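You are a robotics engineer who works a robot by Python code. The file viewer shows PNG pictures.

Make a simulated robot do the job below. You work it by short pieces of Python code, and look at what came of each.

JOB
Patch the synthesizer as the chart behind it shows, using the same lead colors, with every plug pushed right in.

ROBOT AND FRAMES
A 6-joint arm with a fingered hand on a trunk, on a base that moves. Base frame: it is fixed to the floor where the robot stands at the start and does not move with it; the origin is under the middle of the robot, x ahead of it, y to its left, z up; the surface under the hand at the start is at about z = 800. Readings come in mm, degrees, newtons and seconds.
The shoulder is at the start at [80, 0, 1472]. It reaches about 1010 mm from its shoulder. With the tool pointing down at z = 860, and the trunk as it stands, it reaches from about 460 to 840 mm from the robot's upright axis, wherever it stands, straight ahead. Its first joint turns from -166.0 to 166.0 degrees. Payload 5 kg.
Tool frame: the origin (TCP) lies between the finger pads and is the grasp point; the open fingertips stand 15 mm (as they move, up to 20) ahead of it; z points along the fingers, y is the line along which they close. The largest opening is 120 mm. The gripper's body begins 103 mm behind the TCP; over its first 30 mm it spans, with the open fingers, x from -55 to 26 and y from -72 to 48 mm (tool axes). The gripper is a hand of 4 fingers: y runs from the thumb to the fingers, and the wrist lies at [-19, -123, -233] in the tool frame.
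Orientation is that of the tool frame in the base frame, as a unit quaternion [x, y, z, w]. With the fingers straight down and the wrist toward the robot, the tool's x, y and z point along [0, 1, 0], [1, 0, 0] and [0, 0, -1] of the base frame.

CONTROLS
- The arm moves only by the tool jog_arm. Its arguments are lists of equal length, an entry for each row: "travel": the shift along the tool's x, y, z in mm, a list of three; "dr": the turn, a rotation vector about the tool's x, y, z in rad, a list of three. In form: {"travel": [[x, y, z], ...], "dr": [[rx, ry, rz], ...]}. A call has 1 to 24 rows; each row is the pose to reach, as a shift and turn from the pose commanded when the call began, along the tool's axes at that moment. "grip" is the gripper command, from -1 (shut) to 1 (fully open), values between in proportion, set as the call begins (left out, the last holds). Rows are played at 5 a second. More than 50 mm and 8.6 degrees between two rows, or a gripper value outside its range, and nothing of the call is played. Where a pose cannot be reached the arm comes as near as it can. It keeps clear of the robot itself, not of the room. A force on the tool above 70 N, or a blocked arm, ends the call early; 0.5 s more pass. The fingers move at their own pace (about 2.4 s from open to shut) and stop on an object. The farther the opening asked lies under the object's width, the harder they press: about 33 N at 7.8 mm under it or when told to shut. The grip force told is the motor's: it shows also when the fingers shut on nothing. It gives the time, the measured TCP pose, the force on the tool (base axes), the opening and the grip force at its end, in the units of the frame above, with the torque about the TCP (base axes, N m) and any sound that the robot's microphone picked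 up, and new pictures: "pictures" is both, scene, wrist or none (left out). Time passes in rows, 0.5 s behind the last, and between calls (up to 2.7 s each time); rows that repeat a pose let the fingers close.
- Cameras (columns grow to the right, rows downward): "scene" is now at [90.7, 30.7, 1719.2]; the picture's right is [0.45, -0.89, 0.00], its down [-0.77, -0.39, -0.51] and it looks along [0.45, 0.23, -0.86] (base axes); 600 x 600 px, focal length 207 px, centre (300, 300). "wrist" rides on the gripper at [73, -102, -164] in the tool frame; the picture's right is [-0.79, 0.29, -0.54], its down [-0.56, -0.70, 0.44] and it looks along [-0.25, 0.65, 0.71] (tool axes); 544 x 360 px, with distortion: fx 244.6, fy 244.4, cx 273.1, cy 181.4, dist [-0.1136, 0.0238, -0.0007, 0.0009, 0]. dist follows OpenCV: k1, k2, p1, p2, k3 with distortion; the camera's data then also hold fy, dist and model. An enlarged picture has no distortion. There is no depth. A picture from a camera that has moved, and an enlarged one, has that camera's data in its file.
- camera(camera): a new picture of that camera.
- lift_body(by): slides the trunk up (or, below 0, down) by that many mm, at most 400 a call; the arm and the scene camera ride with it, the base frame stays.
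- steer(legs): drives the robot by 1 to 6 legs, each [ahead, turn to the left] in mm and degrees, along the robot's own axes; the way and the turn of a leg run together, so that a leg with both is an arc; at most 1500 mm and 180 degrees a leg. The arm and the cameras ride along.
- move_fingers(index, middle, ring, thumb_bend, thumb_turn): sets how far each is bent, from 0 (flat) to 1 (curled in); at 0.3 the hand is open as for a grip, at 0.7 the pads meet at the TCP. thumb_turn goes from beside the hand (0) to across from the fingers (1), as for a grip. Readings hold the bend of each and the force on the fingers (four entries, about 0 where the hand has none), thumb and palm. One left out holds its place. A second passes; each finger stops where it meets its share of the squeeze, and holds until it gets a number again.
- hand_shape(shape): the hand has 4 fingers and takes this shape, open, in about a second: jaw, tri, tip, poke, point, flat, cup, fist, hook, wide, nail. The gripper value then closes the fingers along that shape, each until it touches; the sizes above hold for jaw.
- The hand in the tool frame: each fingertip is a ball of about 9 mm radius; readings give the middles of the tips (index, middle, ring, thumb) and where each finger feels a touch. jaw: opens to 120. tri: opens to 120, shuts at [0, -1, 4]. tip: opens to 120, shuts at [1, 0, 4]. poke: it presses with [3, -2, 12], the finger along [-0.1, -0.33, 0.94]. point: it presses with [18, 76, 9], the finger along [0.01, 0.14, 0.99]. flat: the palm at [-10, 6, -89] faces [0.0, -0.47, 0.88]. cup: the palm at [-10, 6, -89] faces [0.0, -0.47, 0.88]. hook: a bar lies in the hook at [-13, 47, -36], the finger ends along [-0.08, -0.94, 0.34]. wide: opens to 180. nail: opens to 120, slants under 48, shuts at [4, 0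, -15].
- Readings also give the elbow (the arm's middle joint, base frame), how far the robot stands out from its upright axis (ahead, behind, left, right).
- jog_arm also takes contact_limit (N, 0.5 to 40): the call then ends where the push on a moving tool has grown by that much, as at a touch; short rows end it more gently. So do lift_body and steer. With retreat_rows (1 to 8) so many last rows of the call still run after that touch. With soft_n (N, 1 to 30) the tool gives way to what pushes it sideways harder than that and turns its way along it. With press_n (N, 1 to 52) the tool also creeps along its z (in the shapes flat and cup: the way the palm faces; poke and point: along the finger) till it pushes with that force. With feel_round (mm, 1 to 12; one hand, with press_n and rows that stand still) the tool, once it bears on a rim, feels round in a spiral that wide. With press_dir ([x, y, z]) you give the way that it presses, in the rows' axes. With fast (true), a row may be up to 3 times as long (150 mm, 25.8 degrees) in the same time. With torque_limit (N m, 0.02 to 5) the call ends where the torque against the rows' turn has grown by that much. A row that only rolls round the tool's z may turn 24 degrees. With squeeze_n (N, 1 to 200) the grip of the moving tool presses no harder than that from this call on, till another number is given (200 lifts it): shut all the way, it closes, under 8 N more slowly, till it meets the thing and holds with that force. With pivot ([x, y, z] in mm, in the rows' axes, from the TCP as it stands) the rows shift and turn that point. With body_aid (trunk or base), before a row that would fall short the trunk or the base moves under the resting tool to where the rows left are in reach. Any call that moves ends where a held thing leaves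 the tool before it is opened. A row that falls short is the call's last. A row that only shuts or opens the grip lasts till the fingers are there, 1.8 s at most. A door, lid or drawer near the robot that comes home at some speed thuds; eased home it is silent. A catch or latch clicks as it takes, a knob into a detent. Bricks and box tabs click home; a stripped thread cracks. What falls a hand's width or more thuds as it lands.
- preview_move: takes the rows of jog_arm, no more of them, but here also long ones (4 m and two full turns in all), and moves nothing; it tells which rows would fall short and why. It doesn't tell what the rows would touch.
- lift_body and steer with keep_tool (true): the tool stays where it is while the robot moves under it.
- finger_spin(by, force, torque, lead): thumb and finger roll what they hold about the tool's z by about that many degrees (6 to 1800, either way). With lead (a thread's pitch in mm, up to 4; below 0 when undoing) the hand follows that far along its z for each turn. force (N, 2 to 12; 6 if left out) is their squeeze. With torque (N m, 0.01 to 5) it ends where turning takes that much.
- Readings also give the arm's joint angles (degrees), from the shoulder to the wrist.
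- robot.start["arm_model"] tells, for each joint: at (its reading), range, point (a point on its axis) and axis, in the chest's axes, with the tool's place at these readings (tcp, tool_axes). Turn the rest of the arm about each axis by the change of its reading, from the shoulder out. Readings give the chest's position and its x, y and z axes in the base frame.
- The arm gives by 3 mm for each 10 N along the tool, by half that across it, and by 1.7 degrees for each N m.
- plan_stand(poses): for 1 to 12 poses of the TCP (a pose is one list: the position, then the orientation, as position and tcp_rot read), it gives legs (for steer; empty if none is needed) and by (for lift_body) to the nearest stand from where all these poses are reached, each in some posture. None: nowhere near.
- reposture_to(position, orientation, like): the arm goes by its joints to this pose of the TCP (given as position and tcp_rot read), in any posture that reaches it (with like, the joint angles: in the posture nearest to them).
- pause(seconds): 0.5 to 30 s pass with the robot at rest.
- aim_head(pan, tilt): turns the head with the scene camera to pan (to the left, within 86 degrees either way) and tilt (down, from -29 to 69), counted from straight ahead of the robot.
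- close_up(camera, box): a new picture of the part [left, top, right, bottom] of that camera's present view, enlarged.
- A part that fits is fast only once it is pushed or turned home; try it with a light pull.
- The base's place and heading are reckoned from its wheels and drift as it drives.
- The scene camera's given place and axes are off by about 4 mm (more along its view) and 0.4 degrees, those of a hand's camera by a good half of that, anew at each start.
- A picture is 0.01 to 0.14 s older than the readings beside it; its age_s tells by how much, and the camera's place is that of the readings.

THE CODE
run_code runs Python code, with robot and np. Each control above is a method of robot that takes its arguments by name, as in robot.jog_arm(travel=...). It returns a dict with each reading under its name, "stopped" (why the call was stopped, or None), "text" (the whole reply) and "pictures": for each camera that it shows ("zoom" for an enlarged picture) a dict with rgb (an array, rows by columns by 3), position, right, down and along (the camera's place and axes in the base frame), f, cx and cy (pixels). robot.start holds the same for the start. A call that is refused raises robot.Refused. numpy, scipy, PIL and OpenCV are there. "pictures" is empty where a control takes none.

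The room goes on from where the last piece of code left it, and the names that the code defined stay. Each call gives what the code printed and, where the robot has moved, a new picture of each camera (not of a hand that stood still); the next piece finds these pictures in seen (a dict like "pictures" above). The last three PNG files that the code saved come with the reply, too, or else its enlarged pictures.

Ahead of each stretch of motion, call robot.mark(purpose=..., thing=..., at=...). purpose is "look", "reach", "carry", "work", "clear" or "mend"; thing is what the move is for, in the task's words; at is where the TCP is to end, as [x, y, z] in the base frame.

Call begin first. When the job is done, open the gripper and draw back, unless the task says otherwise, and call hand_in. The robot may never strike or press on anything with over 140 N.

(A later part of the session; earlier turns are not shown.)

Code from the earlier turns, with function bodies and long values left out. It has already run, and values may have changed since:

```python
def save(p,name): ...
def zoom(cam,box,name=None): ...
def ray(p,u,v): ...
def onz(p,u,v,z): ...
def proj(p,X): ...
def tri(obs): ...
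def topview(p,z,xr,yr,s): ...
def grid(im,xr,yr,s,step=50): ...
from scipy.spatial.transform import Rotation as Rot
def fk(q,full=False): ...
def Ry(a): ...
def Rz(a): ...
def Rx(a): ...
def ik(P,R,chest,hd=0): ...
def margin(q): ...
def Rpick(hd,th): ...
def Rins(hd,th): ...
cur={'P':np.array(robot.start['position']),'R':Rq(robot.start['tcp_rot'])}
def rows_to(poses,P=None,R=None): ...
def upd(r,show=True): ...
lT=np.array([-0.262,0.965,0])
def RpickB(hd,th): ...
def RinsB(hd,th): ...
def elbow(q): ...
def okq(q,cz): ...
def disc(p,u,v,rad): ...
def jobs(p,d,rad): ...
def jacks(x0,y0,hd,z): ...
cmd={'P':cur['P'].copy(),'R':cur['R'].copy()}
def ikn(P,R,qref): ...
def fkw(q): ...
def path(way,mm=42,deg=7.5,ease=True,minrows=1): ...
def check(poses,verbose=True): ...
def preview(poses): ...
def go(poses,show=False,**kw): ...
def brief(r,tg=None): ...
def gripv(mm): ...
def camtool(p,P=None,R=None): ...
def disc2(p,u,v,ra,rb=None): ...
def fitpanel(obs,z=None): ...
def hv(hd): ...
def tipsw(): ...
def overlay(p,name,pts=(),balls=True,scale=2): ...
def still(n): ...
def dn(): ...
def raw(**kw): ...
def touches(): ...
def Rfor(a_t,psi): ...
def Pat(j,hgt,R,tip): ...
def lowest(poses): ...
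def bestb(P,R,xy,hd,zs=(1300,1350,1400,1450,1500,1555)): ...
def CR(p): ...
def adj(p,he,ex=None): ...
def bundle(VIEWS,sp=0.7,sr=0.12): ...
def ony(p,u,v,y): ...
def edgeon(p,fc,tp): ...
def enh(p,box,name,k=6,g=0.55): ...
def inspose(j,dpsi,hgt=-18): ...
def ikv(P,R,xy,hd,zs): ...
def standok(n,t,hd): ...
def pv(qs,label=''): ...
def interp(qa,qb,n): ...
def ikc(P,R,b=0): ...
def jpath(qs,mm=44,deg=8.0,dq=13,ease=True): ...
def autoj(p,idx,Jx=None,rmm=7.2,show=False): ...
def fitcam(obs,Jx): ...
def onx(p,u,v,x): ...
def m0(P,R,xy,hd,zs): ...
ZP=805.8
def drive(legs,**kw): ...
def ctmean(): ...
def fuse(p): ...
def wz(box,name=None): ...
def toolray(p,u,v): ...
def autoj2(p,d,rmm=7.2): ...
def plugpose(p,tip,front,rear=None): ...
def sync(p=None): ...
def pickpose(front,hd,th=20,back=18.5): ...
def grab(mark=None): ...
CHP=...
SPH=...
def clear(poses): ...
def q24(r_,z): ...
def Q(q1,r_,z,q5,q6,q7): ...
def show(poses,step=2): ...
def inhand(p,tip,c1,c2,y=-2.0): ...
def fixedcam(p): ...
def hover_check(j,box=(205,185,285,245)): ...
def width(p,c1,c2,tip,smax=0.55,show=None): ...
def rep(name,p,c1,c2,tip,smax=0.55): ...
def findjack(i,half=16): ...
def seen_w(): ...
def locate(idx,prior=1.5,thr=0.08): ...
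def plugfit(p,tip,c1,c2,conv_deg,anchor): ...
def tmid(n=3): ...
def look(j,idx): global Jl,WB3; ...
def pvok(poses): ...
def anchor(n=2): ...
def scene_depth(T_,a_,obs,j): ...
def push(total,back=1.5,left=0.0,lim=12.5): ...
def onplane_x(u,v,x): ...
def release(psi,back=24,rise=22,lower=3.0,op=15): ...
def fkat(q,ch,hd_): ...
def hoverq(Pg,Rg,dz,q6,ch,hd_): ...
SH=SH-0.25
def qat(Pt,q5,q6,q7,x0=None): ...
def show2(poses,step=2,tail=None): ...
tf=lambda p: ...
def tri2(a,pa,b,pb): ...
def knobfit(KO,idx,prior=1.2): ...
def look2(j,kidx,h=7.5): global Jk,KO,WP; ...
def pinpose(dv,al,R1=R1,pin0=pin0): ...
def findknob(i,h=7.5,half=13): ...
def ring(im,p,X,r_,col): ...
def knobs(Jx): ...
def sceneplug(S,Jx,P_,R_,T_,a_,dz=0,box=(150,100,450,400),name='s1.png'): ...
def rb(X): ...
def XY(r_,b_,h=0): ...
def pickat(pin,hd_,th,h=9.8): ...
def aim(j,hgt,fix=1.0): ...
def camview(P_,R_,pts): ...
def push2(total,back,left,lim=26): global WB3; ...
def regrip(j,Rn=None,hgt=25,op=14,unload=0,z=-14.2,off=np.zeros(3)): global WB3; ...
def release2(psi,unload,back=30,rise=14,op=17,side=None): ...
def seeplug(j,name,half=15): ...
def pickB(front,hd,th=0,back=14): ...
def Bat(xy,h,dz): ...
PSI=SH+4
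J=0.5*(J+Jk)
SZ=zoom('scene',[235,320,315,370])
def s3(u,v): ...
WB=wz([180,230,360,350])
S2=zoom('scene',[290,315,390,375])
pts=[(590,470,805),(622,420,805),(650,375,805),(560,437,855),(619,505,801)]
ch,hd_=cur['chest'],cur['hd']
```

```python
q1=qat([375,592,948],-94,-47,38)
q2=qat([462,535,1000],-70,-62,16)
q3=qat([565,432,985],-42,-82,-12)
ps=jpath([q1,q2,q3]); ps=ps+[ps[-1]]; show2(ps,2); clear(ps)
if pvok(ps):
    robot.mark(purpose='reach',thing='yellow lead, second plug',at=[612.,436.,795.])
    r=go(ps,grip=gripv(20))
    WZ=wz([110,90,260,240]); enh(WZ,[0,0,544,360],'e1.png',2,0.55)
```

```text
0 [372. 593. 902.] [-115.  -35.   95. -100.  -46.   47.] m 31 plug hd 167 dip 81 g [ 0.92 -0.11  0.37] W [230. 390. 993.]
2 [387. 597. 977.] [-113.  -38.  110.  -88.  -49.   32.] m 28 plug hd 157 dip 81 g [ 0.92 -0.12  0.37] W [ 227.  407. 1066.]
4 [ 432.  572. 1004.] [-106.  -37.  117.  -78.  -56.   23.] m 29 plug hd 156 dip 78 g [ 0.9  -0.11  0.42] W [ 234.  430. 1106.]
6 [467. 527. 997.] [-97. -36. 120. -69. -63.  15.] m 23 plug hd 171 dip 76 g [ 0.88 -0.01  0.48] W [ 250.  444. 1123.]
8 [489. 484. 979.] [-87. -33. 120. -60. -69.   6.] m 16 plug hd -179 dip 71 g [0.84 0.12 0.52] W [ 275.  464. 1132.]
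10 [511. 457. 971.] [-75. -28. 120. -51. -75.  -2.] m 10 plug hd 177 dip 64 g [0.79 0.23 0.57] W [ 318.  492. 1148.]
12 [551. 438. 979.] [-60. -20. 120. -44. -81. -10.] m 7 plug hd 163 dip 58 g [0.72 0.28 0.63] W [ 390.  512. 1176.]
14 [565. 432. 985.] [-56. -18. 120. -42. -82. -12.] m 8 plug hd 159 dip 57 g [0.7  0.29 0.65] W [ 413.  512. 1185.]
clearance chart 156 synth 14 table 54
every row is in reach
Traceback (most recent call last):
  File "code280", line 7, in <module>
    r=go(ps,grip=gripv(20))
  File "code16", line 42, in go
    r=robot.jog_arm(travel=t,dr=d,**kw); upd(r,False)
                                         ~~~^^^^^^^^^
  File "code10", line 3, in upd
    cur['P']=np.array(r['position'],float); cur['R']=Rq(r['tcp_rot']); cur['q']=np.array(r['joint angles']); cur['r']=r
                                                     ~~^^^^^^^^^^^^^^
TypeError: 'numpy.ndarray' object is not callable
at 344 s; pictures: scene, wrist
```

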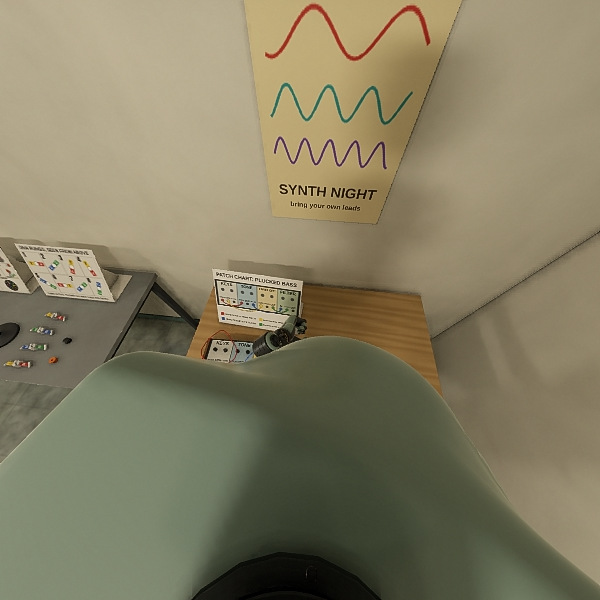

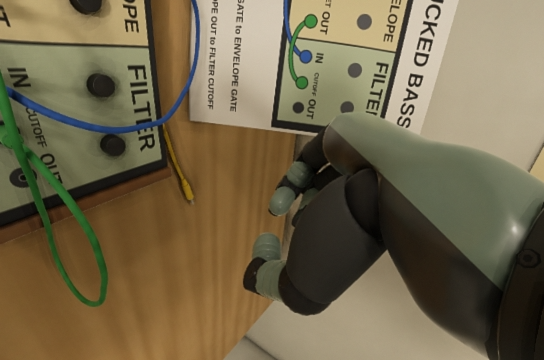

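```python
def Rq(q): return Rot.from_quat(q).as_matrix()
r=robot.camera(camera='wrist'); print(r['text'][:900]); print(r.keys())
```

```text
taken
dict_keys(['stopped', 'text', 'taken', 'pictures'])
at 344 s; pictures: none, as the robot has not moved
```

```python
r=upd(robot.pause(seconds=0.5),False); cmd['P'],cmd['R']=np.array(ps[-1][0]),ps[-1][1]; brief(r,ps[-1])
WZ=wz([115,110,265,210]); enh(WZ,[0,0,544,360],'e1.png',2,0.55)
WL=wz([0,0,270,180]); enh(WL,[0,0,544,360],'e2.png',2,0.55)
```

```text
clock: 344.3; position: [563.8, 432.8, 986.1]; force: [0.9, -0.2, -0.3]; mean force: [0.35, -0.23, -0.01]; wrist_torque: [-0.03, -0.03, 0.0]; opening: 20.0; gripper_force: 0.0; finger forces: [0.0, 0.0, 0.0, 0.0, 0.1, 0.0]; fingertips: [[5.1, 19.0, -15.3], [-11.0, -4.8, -55.8], [-32.8, -8.8, -66.7], [2.7, -20.4, -16.6]]; joint angles: [-55.6, -18.3, 0.0, 120.4, -41.7, -82.3, -12.1]
  err [-1.2  0.8  1.1] [ 0.29  0.22 -0.04] chest z 1552.0
at 344 s; pictures: scene, wrist, e1.png, e2.png
```

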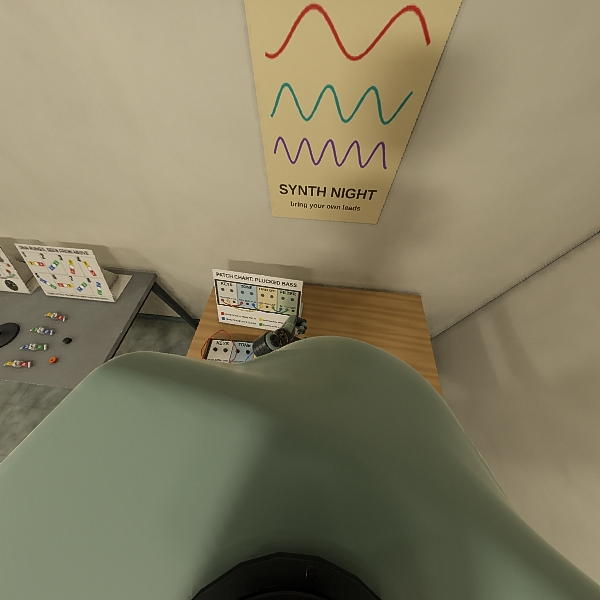

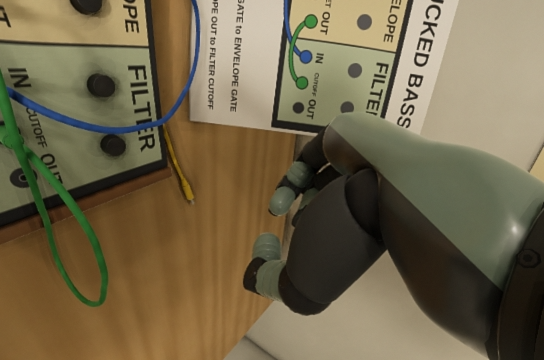

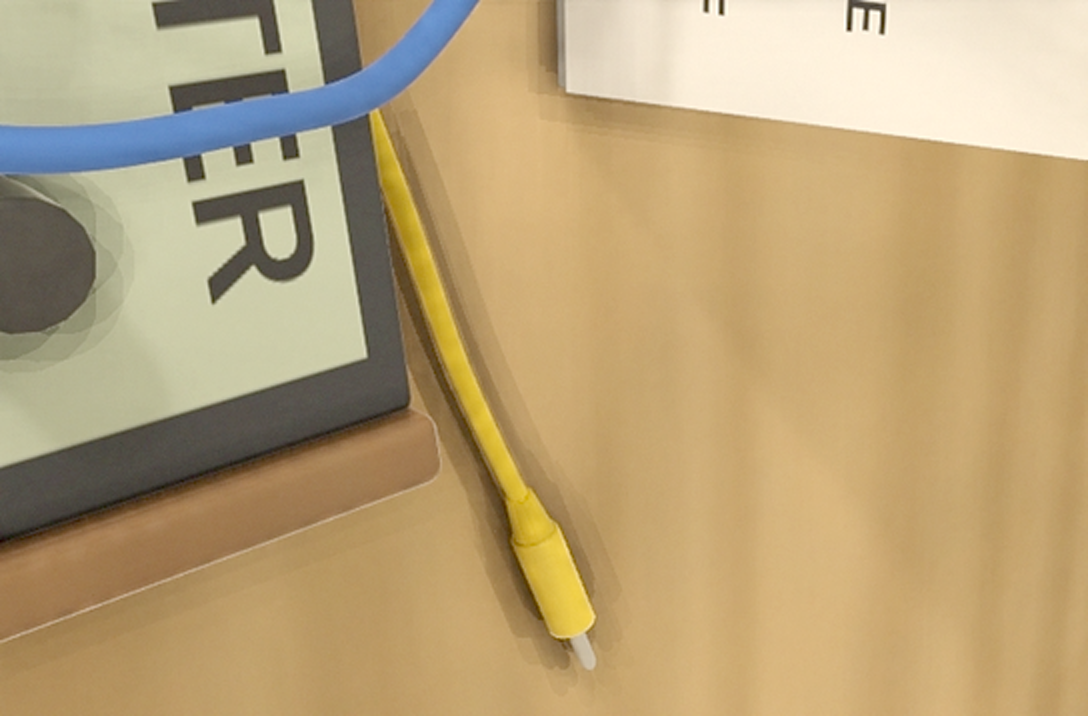

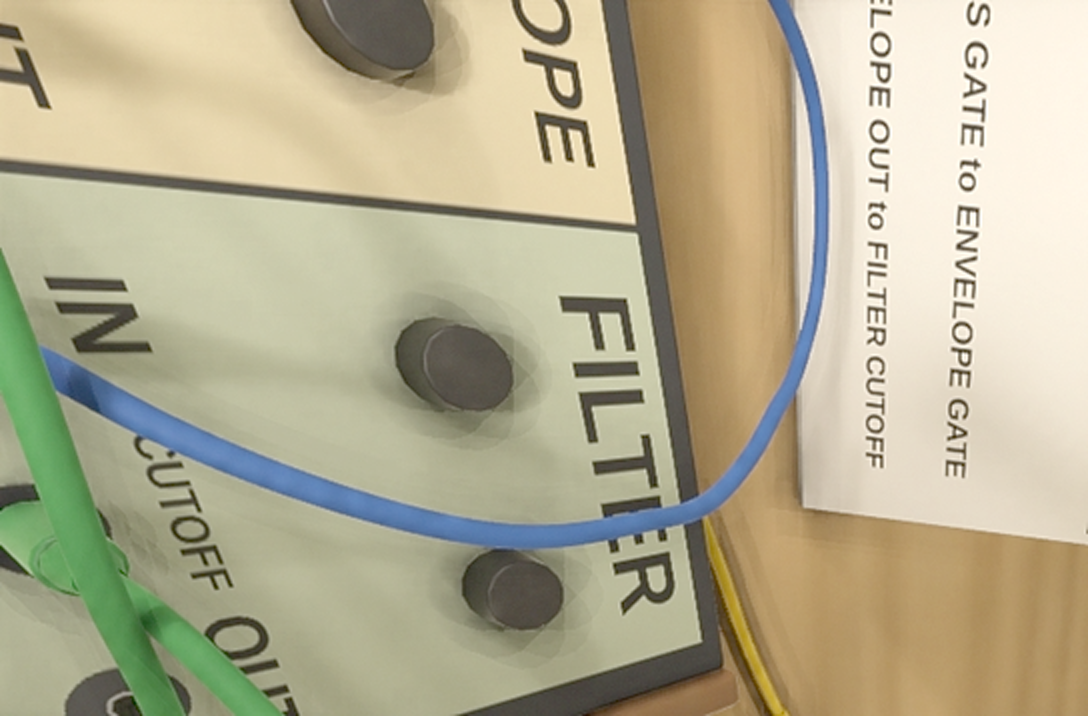

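```python
FY,hY=plugpose(WZ,np.array([592,667])/2,np.array([574,625])/2,np.array([517,497])/2)
CK=onz(WZ,441/2,480/2,855); print('corner',CK,'cheek',onz(WZ,0,640/2,855),'back',onz(WZ,352/2,0,855),onz(WZ,410/2,405/2,855),'chart',onz(WZ,566/2,92/2,803))
print([np.round(onz(WZ,u/2,v/2,803)) for u,v in [(375,115),(425,280),(470,400)]])
print('corner in row frame',(CK-J[11])@hv(SH),(CK-J[11])@hv(SH-90))
for th in (20,14):
  for dh in (0,-6):
    P_,R_=pickpose(FY,hY+dh,th); s=ik(P_,R_,ch,hd_); print(th,dh,np.round(P_),[np.round(q[[0,1,3,4,5,6]]).tolist() for q in s],'corner top in tool',np.round(R_.T@(CK-P_)),'bottom',np.round(R_.T@(CK-[0,0,54]-P_)),end=' '); clear([(P_,R_)])
print(CHP[np.argsort(CHP@lT)[:25]][::4])
```

```text
tip [647.92 378.45 805.8 ] front [640.79 389.29 805.8 ] len 12.975142001404532 36.478172179023 hd -56.18251200248943
corner [564.39 440.67 855.  ] cheek [503.17 421.81 855.  ] back [539.08 509.96 855.  ] [556.98 452.92 855.  ] chart [618.76 500.78 803.  ]
[array([580., 491., 803.]), array([594., 462., 803.]), array([608., 439., 803.])]
corner in row frame 121.00394869715286 42.7788529440231
20 0 [631. 403. 795.] [[-34.0, 23.0, 40.0, -19.0, -101.0, -175.0], [-34.0, 23.0, 40.0, 161.0, 101.0, 5.0]] corner top in tool [-44.  34. -80.] bottom [-63.  34. -29.] clearance chart 27 synth -8 table -7
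20 -6 [632. 404. 795.] [[-32.0, 27.0, 35.0, -16.0, -99.0, -171.0], [-32.0, 27.0, 35.0, 164.0, 99.0, 9.0]] corner top in tool [-40.  43. -78.] bottom [-59.  43. -27.] clearance chart 19 synth -10 table -7
14 0 [630. 404. 795.] [[-31.0, 22.0, 44.0, -16.0, -102.0, 179.0], [-31.0, 22.0, 44.0, 164.0, 102.0, -1.0]] corner top in tool [-51.  34. -74.] bottom [-64.  34. -22.] clearance chart 30 synth -0 table -7
14 -6 [632. 405. 795.] [[-30.0, 25.0, 39.0, -13.0, -101.0, -176.0], [-30.0, 25.0, 39.0, 167.0, 101.0, 4.0]] corner top in tool [-47.  43. -73.] bottom [-60.  43. -21.] clearance chart 23 synth -2 table -7
[[ 835.29  552.49 1024.04]
 [ 789.84  542.57  977.09]
 [ 744.4   532.65  930.13]
 [ 698.95  522.73  883.17]
 [ 653.5   512.81  836.22]
 [ 830.27  566.54 1024.86]
 [ 785.1   556.56  977.73]]
at 344 s; pictures: none, as the robot has not moved
```

```python
for th in (0,-10,10):
    P_,R_=pickB(FY,hY,th,15); s=ik(P_,R_,ch,hd_)[0]; s2=ik(P_+[0,0,45],R_,ch,hd_)[0]
    print(th,np.round(P_),np.round(s[[0,1,3,4,5,6]]),round(okq(s,1552)),round(okq(s2,1552)),'cam',np.round(P_+R_@np.array([73,-102,-164.])),'corner',np.round(R_.T@(CK-P_)),end=' '); clear([(P_,R_)])
zg=794.
for xy,h,dz in [((655,365),-50,40),((675,335),-45,70),((695,305),-40,70),((682,315),-25,0)]:
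    P_,R_=Bat(xy,h,dz); s=ik(P_,R_,ch,hd_)[0]; print(xy,h,np.round(s[[0,1,3,4,5,6]]),round(okq(s,1552)),end=' '); clear([(P_,R_)])
```

```text
0 [635. 399. 796.] [ -4. -10.  87.  27. -48. -48.] 11 9 cam [510. 403. 960.] corner [ 74. -36. -59.] clearance chart 69 synth 55 table -9
-10 [634. 402. 795.] [  2.  -7.  82.  36. -56. -52.] 16 14 cam [525. 381. 969.] corner [ 80. -36. -47.] clearance chart 74 synth 55 table -7
10 [636. 397. 796.] [-11. -13.  89.  14. -40. -39.] 8 5 cam [496. 424. 945.] corner [ 65. -36. -71.] clearance chart 60 synth 46 table -14
(655, 365) -50 [  4.  -7.  90.  31. -61. -59.] 16 clearance chart 109 synth 92 table 29
(675, 335) -45 [  9.  -3.  91.  33. -71. -65.] 22 clearance chart 142 synth 127 table 59
(695, 305) -40 [ 13.   3.  85.  35. -75. -73.] 30 clearance chart 168 synth 162 table 59
(682, 315) -25 [ 13.   8.  66.  39. -73. -94.] 37 clearance chart 138 synth 145 table -11
at 344 s; pictures: none, as the robot has not moved
```

```python
Pg,Rg=pickB(FY,hY,0,15); qpre=ik(Pg+[0,0,40],Rg,ch,hd_)[0]
q1=qat([618,408,930],-8,-72,-28)
ps=jpath([q1,qpre],mm=40); ps=ps+[ps[-1]]; show2(ps,1); clear(ps)
for P_,R_ in ps: print(np.round(P_+R_@np.array([73,-102,-164.])),end=' ')
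if pvok(ps):
    r=go(ps,grip=gripv(21))
    WZ=wz([205,195,325,275]); enh(WZ,[0,0,544,362],'e1.png',2,0.5)
    print(WZ['TP'],cmd['P'],proj(WZ,FY)*2)
```

```text
0 [572. 427. 978.] [-51. -18. 120. -38. -81. -14.] m 7 plug hd 156 dip 54 g [0.66 0.3  0.69] W [ 431.  503. 1188.]
1 [587. 419. 963.] [-42. -16. 119. -29. -79. -18.] m 7 plug hd 150 dip 47 g [0.56 0.3  0.77] W [ 466.  480. 1190.]
2 [603. 412. 947.] [-33. -14. 117. -19. -76. -23.] m 7 plug hd 145 dip 41 g [0.46 0.28 0.84] W [ 498.  450. 1186.]
3 [617. 408. 931.] [-25. -13. 115.  -9. -72. -28.] m 8 plug hd 140 dip 35 g [0.36 0.23 0.91] W [ 522.  417. 1177.]
4 [629. 406. 912.] [-18. -13. 111.   1. -68. -33.] m 8 plug hd 136 dip 29 g [0.25 0.16 0.95] W [ 538.  384. 1159.]
5 [636. 403. 884.] [-11. -12. 106.  11. -63. -37.] m 9 plug hd 132 dip 23 g [0.15 0.1  0.98] W [ 547.  353. 1128.]
6 [637. 400. 852.] [ -6. -12.  99.  20. -57. -42.] m 9 plug hd 128 dip 18 g [0.05 0.03 1.  ] W [ 547.  326. 1089.]
7 [635. 399. 836.] [ -4. -12.  95.  25. -54. -44.] m 9 plug hd 125 dip 15 g [-0. -0.  1.] W [ 544.  315. 1069.]
8 [635. 399. 836.] [ -4. -12.  95.  25. -54. -44.] m 9 plug hd 125 dip 15 g [-0. -0.  1.] W [ 544.  315. 1069.]
clearance chart 81 synth 57 table 31
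[ 408.  510. 1073.] [ 435.  499. 1078.] [ 461.  482. 1080.] [ 482.  463. 1077.] [ 497.  444. 1066.] [ 507.  425. 1044.] [ 511.  409. 1015.] [ 510.  403. 1000.] [ 510.  403. 1000.] every row is in reach
clock: 346.7; position: [633.5, 400.0, 837.4]; force: [-1.3, -1.1, -0.6]; wrist_torque: [-0.02, 0.0, -0.01]; opening: 21.1; gripper_force: 0.0; finger forces: [0.0, 0.0, 0.1, 0.1, 0.1, 0.1]; fingertips: [[4.6, 20.4, -14.3], [-11.0, -4.8, -55.8], [-32.8, -8.8, -66.7], [2.7, -20.4, -16.6]]; joint angles: [-3.9, -12.0, 0.0, 95.6, 24.9, -54.4, -43.7]; joints allow a turn about the tool's z of: [190.0, -150.0]
  err [-1.58  0.74  1.78] [ 0.21  0.15 -0.28] chest z 1552.0
[633.77 400.02 836.64] [635.08 399.26 835.62] [518.69 483.89]
at 347 s; pictures: scene, wrist, e1.png
```

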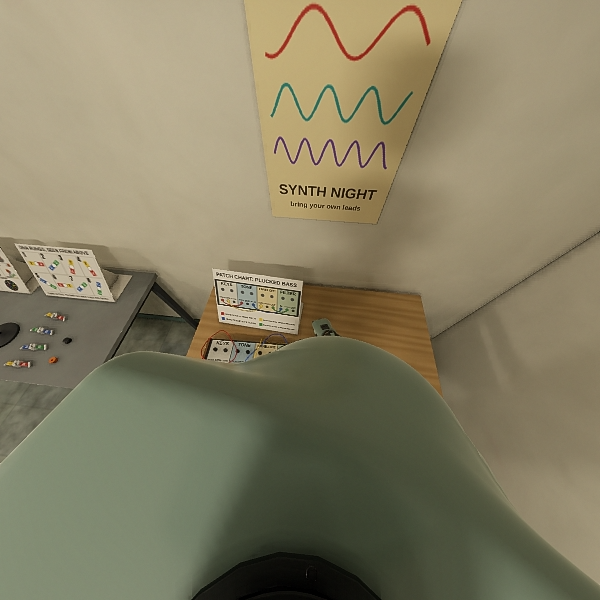

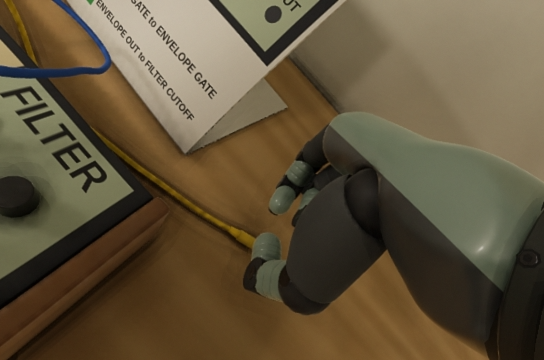

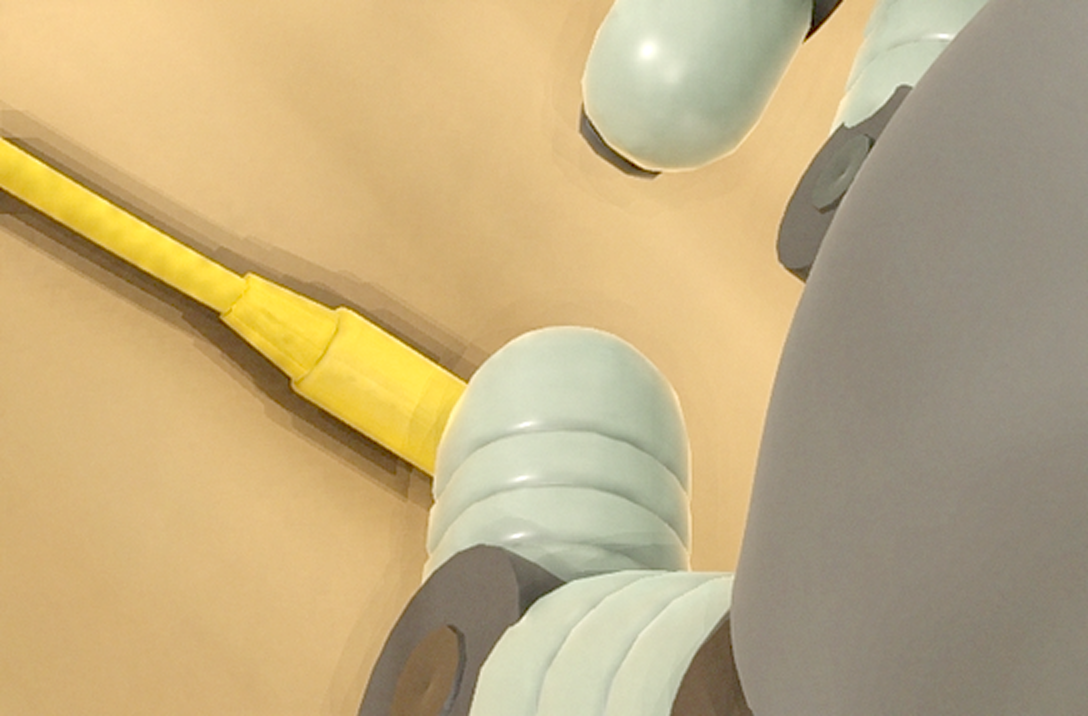

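```python
Rr=onz(WZ,318/2,348/2,ZP); Ff=onz(WZ,450/2,428/2,ZP); Rl=onz(WZ,235/2,295/2,ZP)
hY=np.degrees(np.arctan2(*(Ff-Rl)[[1,0]])); FY=Rr+25.7*hv(hY); print(FY,hY)
Pg,Rg=pickB(FY,hY,0,15); print(Pg)
cmd['P']=cmd['P']*0.4+WZ['TP']*0.6
pp=[(Pg+[0,0,28],Rg),(Pg+[0,0,17],Rg),(Pg+[0,0,9],Rg),(Pg+[0,0,3],Rg)]
if pvok(pp):
    r=go(pp,contact_limit=4)
    if not r['stopped']: r=grab()
    WB3=wz([228,200,296,246]); enh(WB3,[0,0,544,358],'e1.png',2,0.5)
    SZ=zoom('scene',[235,320,315,370]); enh(SZ,[0,100,600,500],'e3.png',2,0.7)
```

```text
[641.42 390.44 805.8 ] -56.8511487699473
[635.8 400.5 795.6]
every row is in reach
clock: 348.6; position: [635.2, 399.8, 797.1]; force: [0.0, 0.2, 0.0]; wrist_torque: [-0.01, 0.01, 0.01]; opening: 21.1; gripper_force: 0.0; finger forces: [0.0, 0.0, 0.0, 0.1, 0.0, 0.0]; fingertips: [[4.6, 20.4, -14.3], [-11.0, -4.8, -55.8], [-32.8, -8.8, -66.7], [2.7, -20.4, -16.6]]; joint angles: [-4.4, -10.3, 0.0, 87.4, 26.6, -48.1, -46.1]; joints allow a turn about the tool's z of: [180.0, -150.0]
  err [-0.6 -0.7 -1.5] [ 0.11  0.2  -0.12] chest z 1552.0
clock: 350.0; position: [635.5, 402.2, 793.7]; force: [-0.1, 0.5, 4.3]; mean force: [-0.06, 0.22, 0.91]; wrist_torque: [0.07, -0.01, 0.0]; opening: 21.3; gripper_force: 0.1; finger forces: [3.9, 0.0, 0.0, 0.0, 0.6, 0.0]; fingertips: [[4.3, 19.4, -15.4], [-11.0, -4.8, -55.8], [-32.8, -8.8, -66.7], [2.6, -21.2, -15.9]]; touch: [[8.9, 13.5, -6.0], -, -, [0.1, -16.0, -5.5]]; joint angles: [-4.4, -10.1, 0.0, 86.4, 27.0, -47.4, -46.6]; joints allow a turn about the tool's z of: [180.0, -150.0]
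touch [array([641.97, 417.  , 799.73]), None, None, array([622.04, 393.55, 799.19])]
clock: 351.5; position: [635.3, 401.8, 792.9]; force: [-0.6, 0.9, 2.5]; mean force: [0.39, 0.38, 2.77]; wrist_torque: [0.03, -0.01, 0.02]; opening: 5.5; gripper_force: 7.9; finger forces: [6.6, 0.0, 0.1, 0.0, 4.3, 0.1]; fingertips: [[6.6, 9.8, -16.5], [-11.1, -3.5, -61.1], [-33.3, -8.2, -70.1], [2.9, -12.4, -16.9]]; touch: [[6.5, 5.8, -11.1], -, -, [3.5, -5.7, -14.2]]; joint angles: [-4.4, -10.1, 0.0, 86.4, 26.9, -47.4, -46.5]; joints allow a turn about the tool's z of: [180.0, -150.0]
touch [array([636.63, 410.38, 804.02]), None, None, array([628.62, 401.59, 807.1 ])]
at 351 s; pictures: scene, wrist, e1.png, e3.png
```

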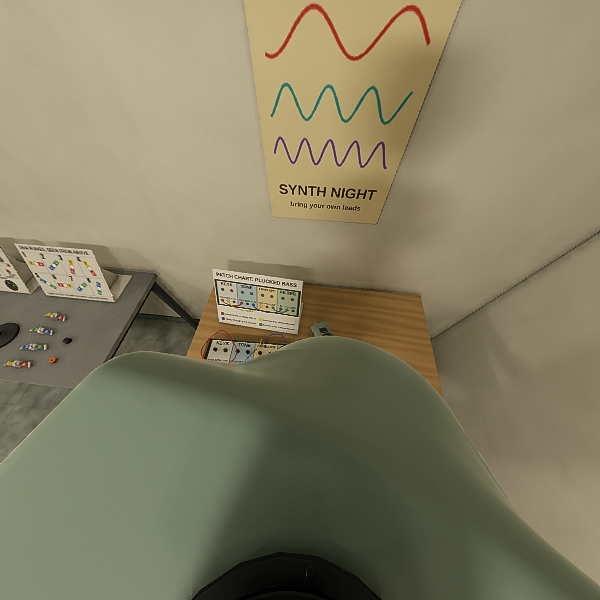

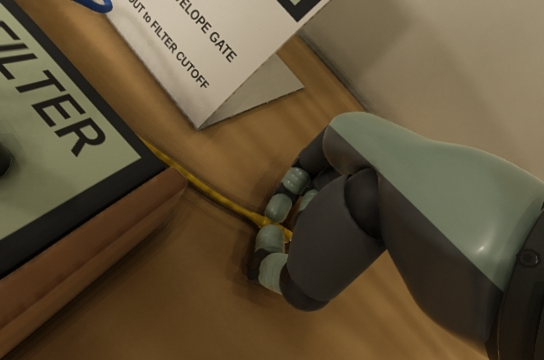

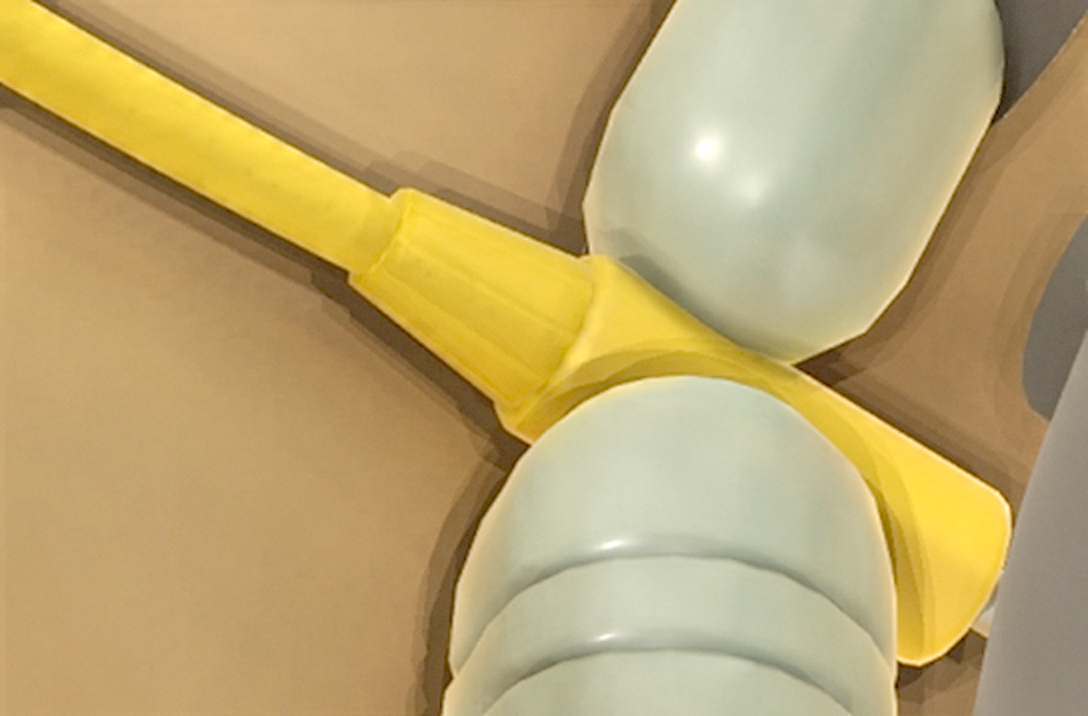

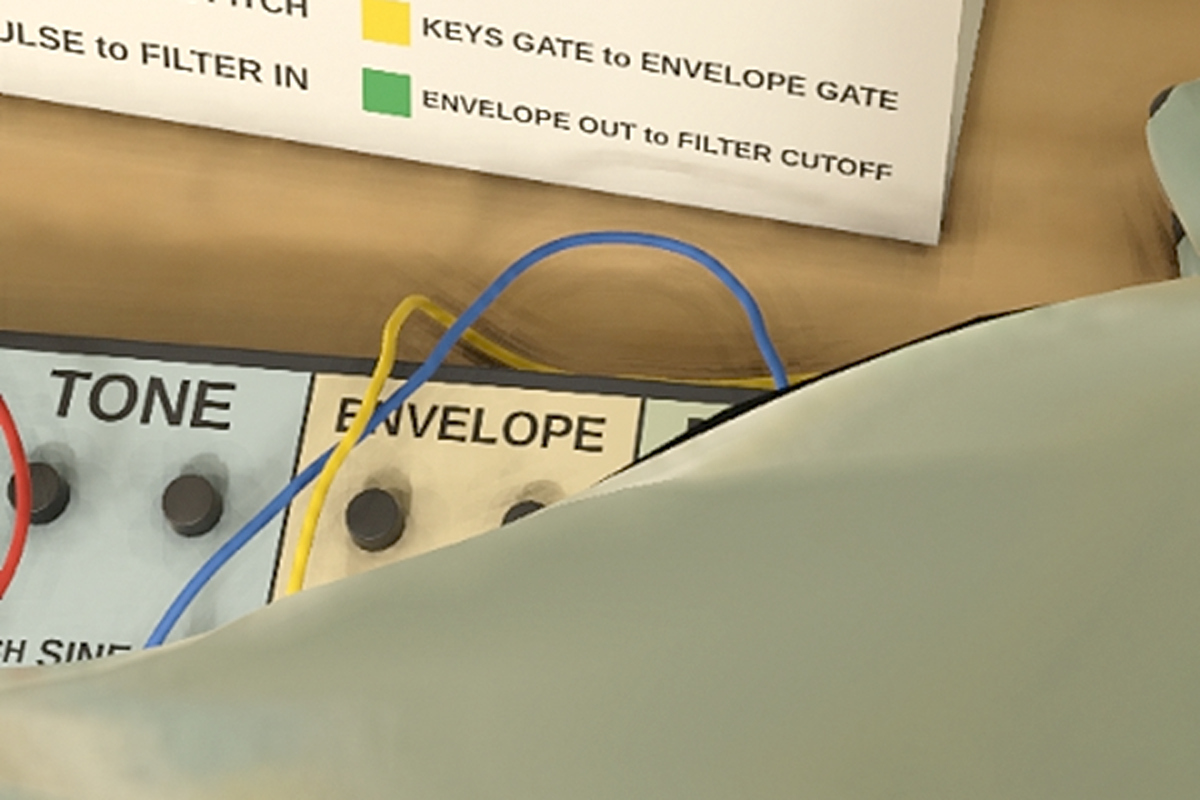

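```python
P1=cmd['P'].copy(); R1=cmd['R'].copy(); zg=P1[2]
way=[(P1+[0,0,12],R1),Bat((662,392),-50,48),Bat((705,380),-44,85)]
pd=[(P1+[0,0,2],R1),(P1+[0,0,7],R1)]+path(way,mm=16,deg=5); clear(pd[3:])
if pvok(pd):
    robot.mark(purpose='carry',thing='yellow free plug, out from behind the synthesizer to the open table',at=[682.,315.,795.])
    r=go(pd,grip=-1,squeeze_n=14)
    SZ=zoom('scene',[235,310,335,370]); enh(SZ,[0,100,600,500],'e3.png',2,0.7)
    WB3=wz([228,200,296,246]); enh(WB3,[0,0,544,358],'e1.png',1,0.5)
```

```text
clearance chart 73 synth 58 table 10
every row is in reach
clock: 354.0; position: [708.4, 376.7, 877.6]; force: [-0.1, -0.6, -0.5]; wrist_torque: [0.0, -0.01, 0.03]; opening: 1.5; gripper_force: 14.3; finger forces: [12.5, 0.0, 0.0, 0.1, 12.4, 0.0]; fingertips: [[5.7, 9.8, -14.1], [-10.3, -2.0, -70.5], [-33.0, -5.5, -77.6], [2.9, -12.4, -16.9]]; touch: [[4.4, 3.0, -11.0], -, -, [4.8, -6.1, -12.2]]; joint angles: [1.8, 0.5, 0.0, 90.3, 30.4, -69.2, -57.7]; joints allow a turn about the tool's z of: [200.0, -130.0]
  err [ 0.33 -1.44 -0.3 ] [-0.06  0.15 -0.16] chest z 1551.6
at 354 s; pictures: scene, wrist, e3.png, e1.png
```

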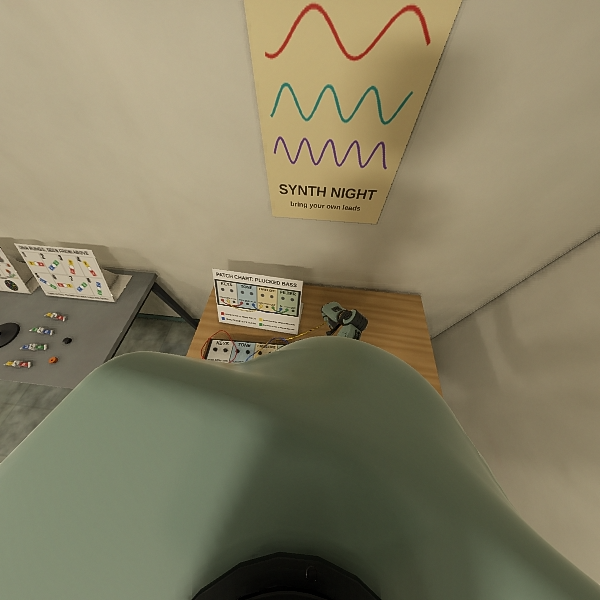

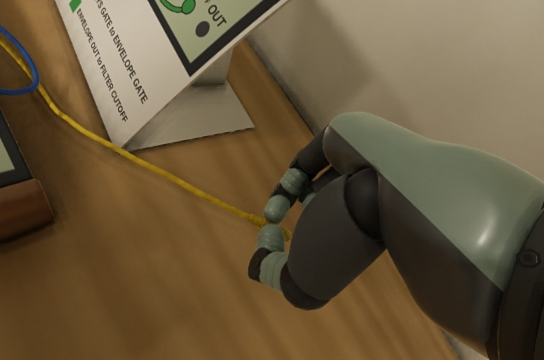

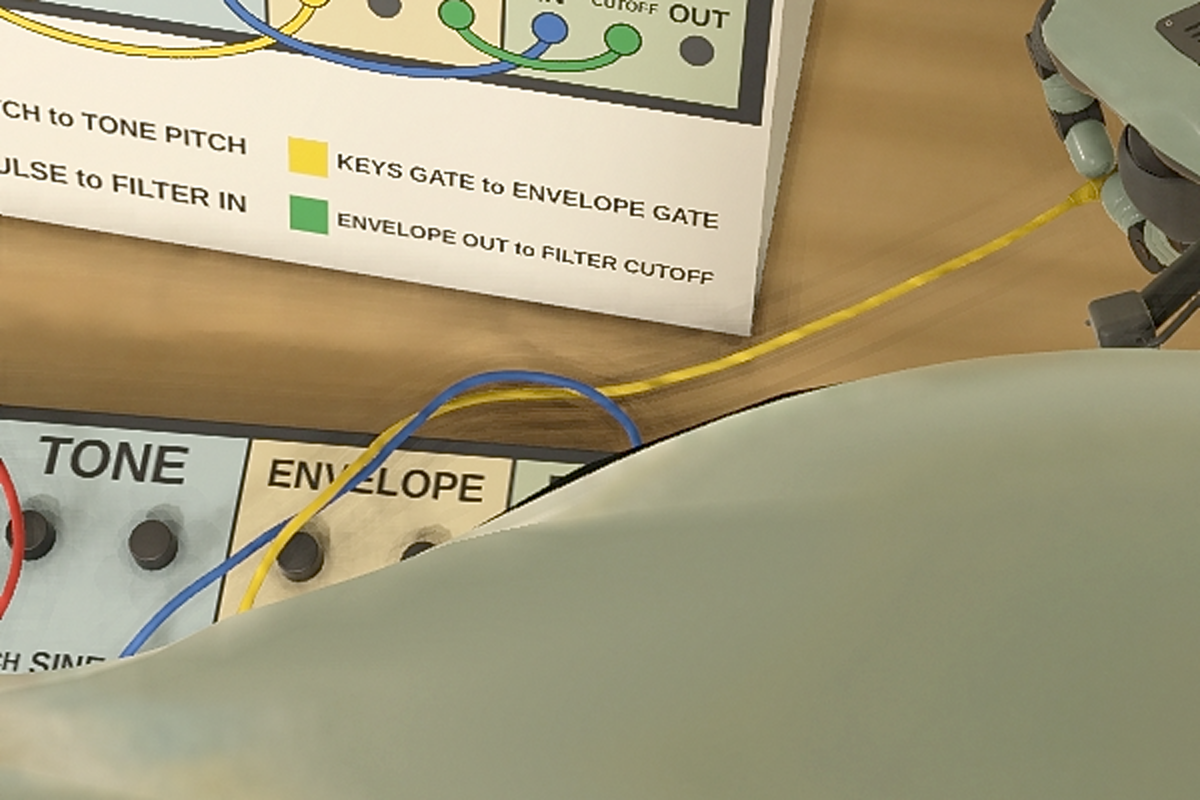

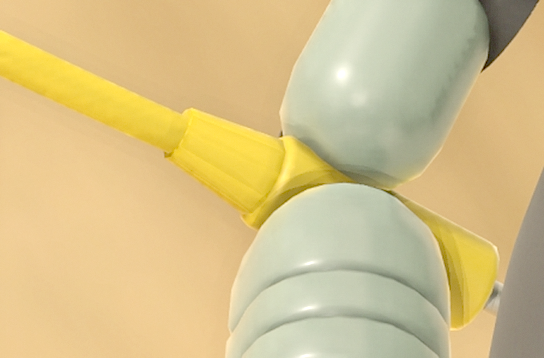

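```python
for pin in [(690,390),(700,370),(705,350),(690,340)]:
  for h in (-25,-35,-45):
    F_=np.array([*pin,ZP])+15*hv(h); P_,R_=pickpose(F_,h,20); s=ik(P_,R_,ch,hd_)[0]; s2=ik(P_+[0,0,32],R_,ch,hd_)[0]
    print(pin,h,np.round(s[[0,1,3,4,5,6]]),np.round(s2[5]),end=' '); clear([(P_,R_)])
Wp=fuse(seen_w())
wp=[(245,216),(200,193),(150,166),(100,138),(60,112),(40,85),(20,58)]
sp=np.array([(1080,200),(980,250),(880,298),(780,342),(700,372),(620,390),(540,393),(470,398),(410,425),(350,475),(290,530),(245,610)])/2+[0,100]
ts=np.linspace(0,len(sp)-1,221); spp=np.column_stack([np.interp(ts,np.arange(len(sp)),sp[:,k]) for k in (0,1)])
for w in wp:
    o1,d1=ray(Wp,*w); best=None
    for s in spp:
        o2,d2=ray(SZ,*s); t=np.linalg.lstsq(np.column_stack([d1,-d2]),o2-o1,rcond=None)[0]; X1=o1+d1*t[0]; e=np.linalg.norm(X1-o2-d2*t[1])
        if best is None or e<best[0]: best=(e,X1)
    print(np.round(best[1]),round(best[0],1))
```

```text
(690, 390) -25 [-34.  17.  50. -35. -91. 158.] -97.0 clearance chart 32 synth 48 table -7
(690, 390) -35 [-33.  23.  42. -31. -93. 167.] -100.0 clearance chart 19 synth 50 table -7
(690, 390) -45 [-32.  30.  29. -27. -92. 176.] -101.0 clearance chart 7 synth 45 table -7
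(700, 370) -25 [-31.  17.  51. -36. -90. 156.] -95.0 clearance chart 36 synth 61 table -7
(700, 370) -35 [-30.  22.  42. -32. -91. 165.] -98.0 clearance chart 24 synth 66 table -7
(700, 370) -45 [-29.  30.  29. -28. -90. 174.] -100.0 clearance chart 10 synth 64 table -7
(705, 350) -25 [-29.  16.  52. -37. -88. 154.] -94.0 clearance chart 47 synth 72 table -7
(705, 350) -35 [-28.  22.  43. -33. -91. 163.] -97.0 clearance chart 30 synth 76 table -7
(705, 350) -45 [-27.  28.  31. -29. -90. 172.] -99.0 clearance chart 12 synth 81 table -7
(690, 340) -25 [-28.  13.  57. -37. -89. 153.] -95.0 clearance chart 60 synth 64 table -7
(690, 340) -35 [-28.  18.  49. -33. -92. 161.] -99.0 clearance chart 43 synth 67 table -7
(690, 340) -45 [-26.  23.  40. -29. -94. 170.] -101.0 clearance chart 26 synth 72 table -7
[693. 395. 877.] 1.0
[664. 422. 871.] 0.3
[633. 453. 862.] 0.0
[602. 490. 845.] 0.2
[563. 655. 675.] 0.1
[550. 623. 761.] 0.0
[548. 570. 846.] 0.0
at 354 s; pictures: none, as the robot has not moved
```

```python
way=[Bat((668,350),-46,45),Bat((655,343),-36,18),Bat((686,352),-8,10)]
pd=path(way,mm=22,deg=6); check(pd,True); clear(pd)
if pvok(pd):
    r=go(pd)
    SZ=zoom('scene',[235,310,335,370]); enh(SZ,[0,100,600,500],'e3.png',2,0.7)
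    Wp=fuse(seen_w())
```

```text
[702. 372. 873.] [  3.  -0.  90.  31. -69. -59.] m 25 dq 1
[689. 362. 861.] [  5.  -2.  90.  32. -68. -61.] m 23 dq 2
[677. 352. 847.] [  6.  -3.  89.  33. -67. -64.] m 21 dq 2
[667. 346. 831.] [  8.  -3.  86.  34. -66. -68.] m 21 dq 5
[659. 342. 815.] [  9.  -2.  82.  36. -68. -76.] m 23 dq 8
[658. 342. 809.] [ 10.  -0.  79.  37. -70. -82.] m 25 dq 6
[660. 342. 807.] [ 10.   2.  76.  38. -73. -87.] m 28 dq 5
[664. 343. 805.] [ 10.   4.  73.  38. -76. -92.] m 32 dq 5
[671. 345. 804.] [  9.   7.  69.  38. -78. -96.] m 36 dq 4
[682. 349. 803.] [   8.   11.   65.   38.  -80. -100.] m 35 dq 5
[690. 352. 803.] [   7.   13.   62.   38.  -80. -102.] m 35 dq 3
clearance chart 94 synth 107 table -2
every row is in reach
clock: 356.7; position: [689.5, 350.9, 802.1]; force: [-0.7, 0.2, -0.7]; wrist_torque: [0.0, 0.0, -0.03]; opening: 0.7; gripper_force: 14.2; finger forces: [12.7, 0.0, 0.0, 0.1, 12.0, 0.1]; fingertips: [[8.7, 8.4, -13.9], [-10.3, -2.0, -70.5], [-33.0, -5.5, -77.6], [3.0, -11.8, -15.9]]; touch: [[5.9, 2.7, -9.9], -, -, [5.0, -6.3, -11.8]]; joint angles: [7.2, 12.9, 0.0, 61.6, 37.6, -80.1, -102.2]; joints allow a turn about the tool's z of: [230.0, -60.0]
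  err [-0.08 -1.41 -0.8 ] [ 0.02  0.23 -0.14] chest z 1551.6
at 358 s; pictures: scene, wrist, e3.png
```

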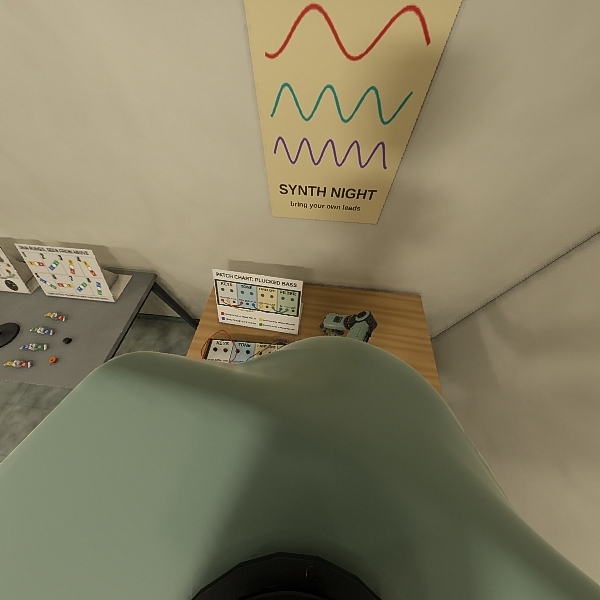

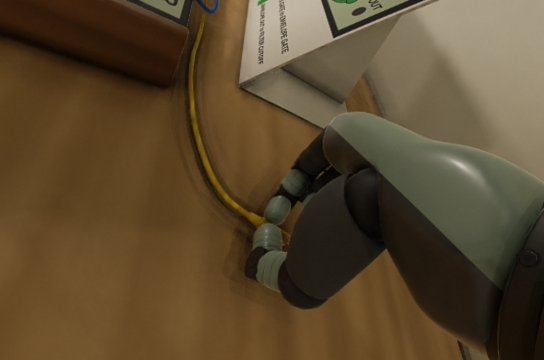

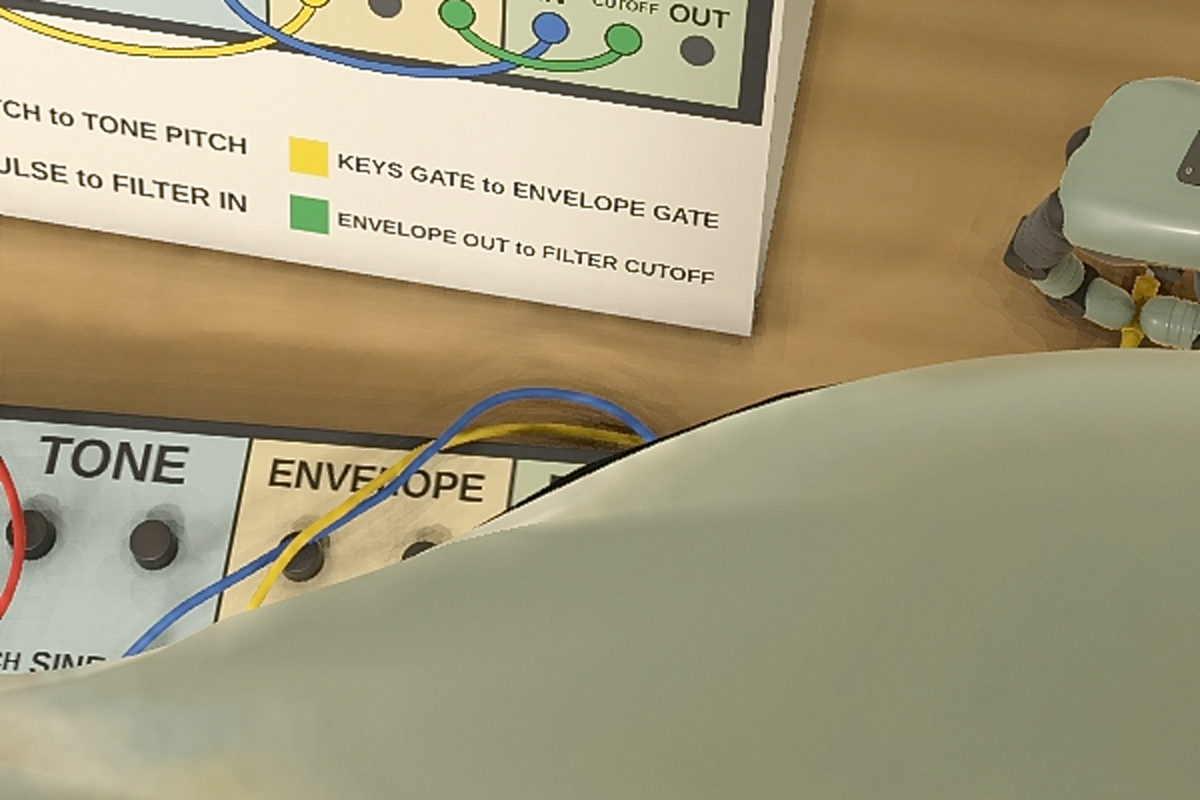

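```python
pts=[(250,217),(232,203),(216,184),(204,160),(196,130),(191,100),(192,65)]
X=np.array([onz(Wp,u,v,z) for (u,v),z in zip(pts,(809,807,805,803,803,803,805))]); print(np.round(X))
print(np.round(np.degrees(np.arctan2(*(X[:-1]-X[1:])[:,[1,0]].T))))
```

```text
[[668. 354. 809.]
 [651. 359. 807.]
 [634. 369. 805.]
 [618. 386. 803.]
 [601. 410. 803.]
 [584. 440. 803.]
 [566. 483. 805.]]
[-18. -32. -46. -55. -60. -67.]
at 358 s; pictures: none, as the robot has not moved
```

```python
way=[Bat((684,364),2,7),Bat((679,372),9,2.5)]
pd=path(way,mm=9,deg=5); check(pd,False)
if pvok(pd):
    r=go(pd)
    robot.mark(purpose='clear',thing='yellow free plug laid on the table',at=[float(v) for v in cmd['P']+[0,0,28]])
    P1=cmd['P'].copy(); R1=cmd['R'].copy()
    r=go([(P1,R1)]*3+[(P1+[0,0,k],R1) for k in (5,15,28)],grip=gripv(21))
    WZ=wz([205,195,325,275]); enh(WZ,[0,0,544,362],'e1.png',2,0.5)
```

```text
every row is in reach
clock: 359.3; position: [682.5, 373.0, 795.7]; force: [-0.5, -0.3, 3.2]; wrist_torque: [0.0, 0.03, 0.0]; opening: 2.2; gripper_force: 14.2; finger forces: [14.1, 0.0, 0.0, 0.0, 14.2, 0.0]; fingertips: [[5.0, 8.1, -15.2], [-10.3, -2.0, -70.5], [-33.0, -5.5, -77.6], [5.0, -13.5, -15.7]]; touch: [[2.9, 1.9, -10.0], -, -, [3.1, -6.0, -11.7]]; joint angles: [3.2, 17.8, 0.0, 53.1, 35.4, -84.8, -114.5]; joints allow a turn about the tool's z of: [240.0, -40.0]
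  err [ 0.17 -0.34  0.3 ] [ 0.09  0.35 -0.05] chest z 1551.6
clock: 362.3; position: [680.8, 372.7, 823.1]; force: [0.5, -0.2, 0.2]; wrist_torque: [-0.01, -0.02, -0.01]; opening: 19.6; gripper_force: 0.0; finger forces: [0.0, 0.1, 0.1, 0.0, 0.0, 0.0]; fingertips: [[3.4, 20.6, -14.0], [-11.5, -4.4, -56.3], [-32.9, -9.0, -65.6], [2.6, -21.4, -15.9]]; joint angles: [3.3, 15.6, 0.0, 61.4, 35.2, -89.6, -111.1]; joints allow a turn about the tool's z of: [250.0, -80.0]
  err [-1.53 -0.64 -0.3 ] [-0.02  0.23 -0.17] chest z 1552.0
at 362 s; pictures: scene, wrist, e1.png
```

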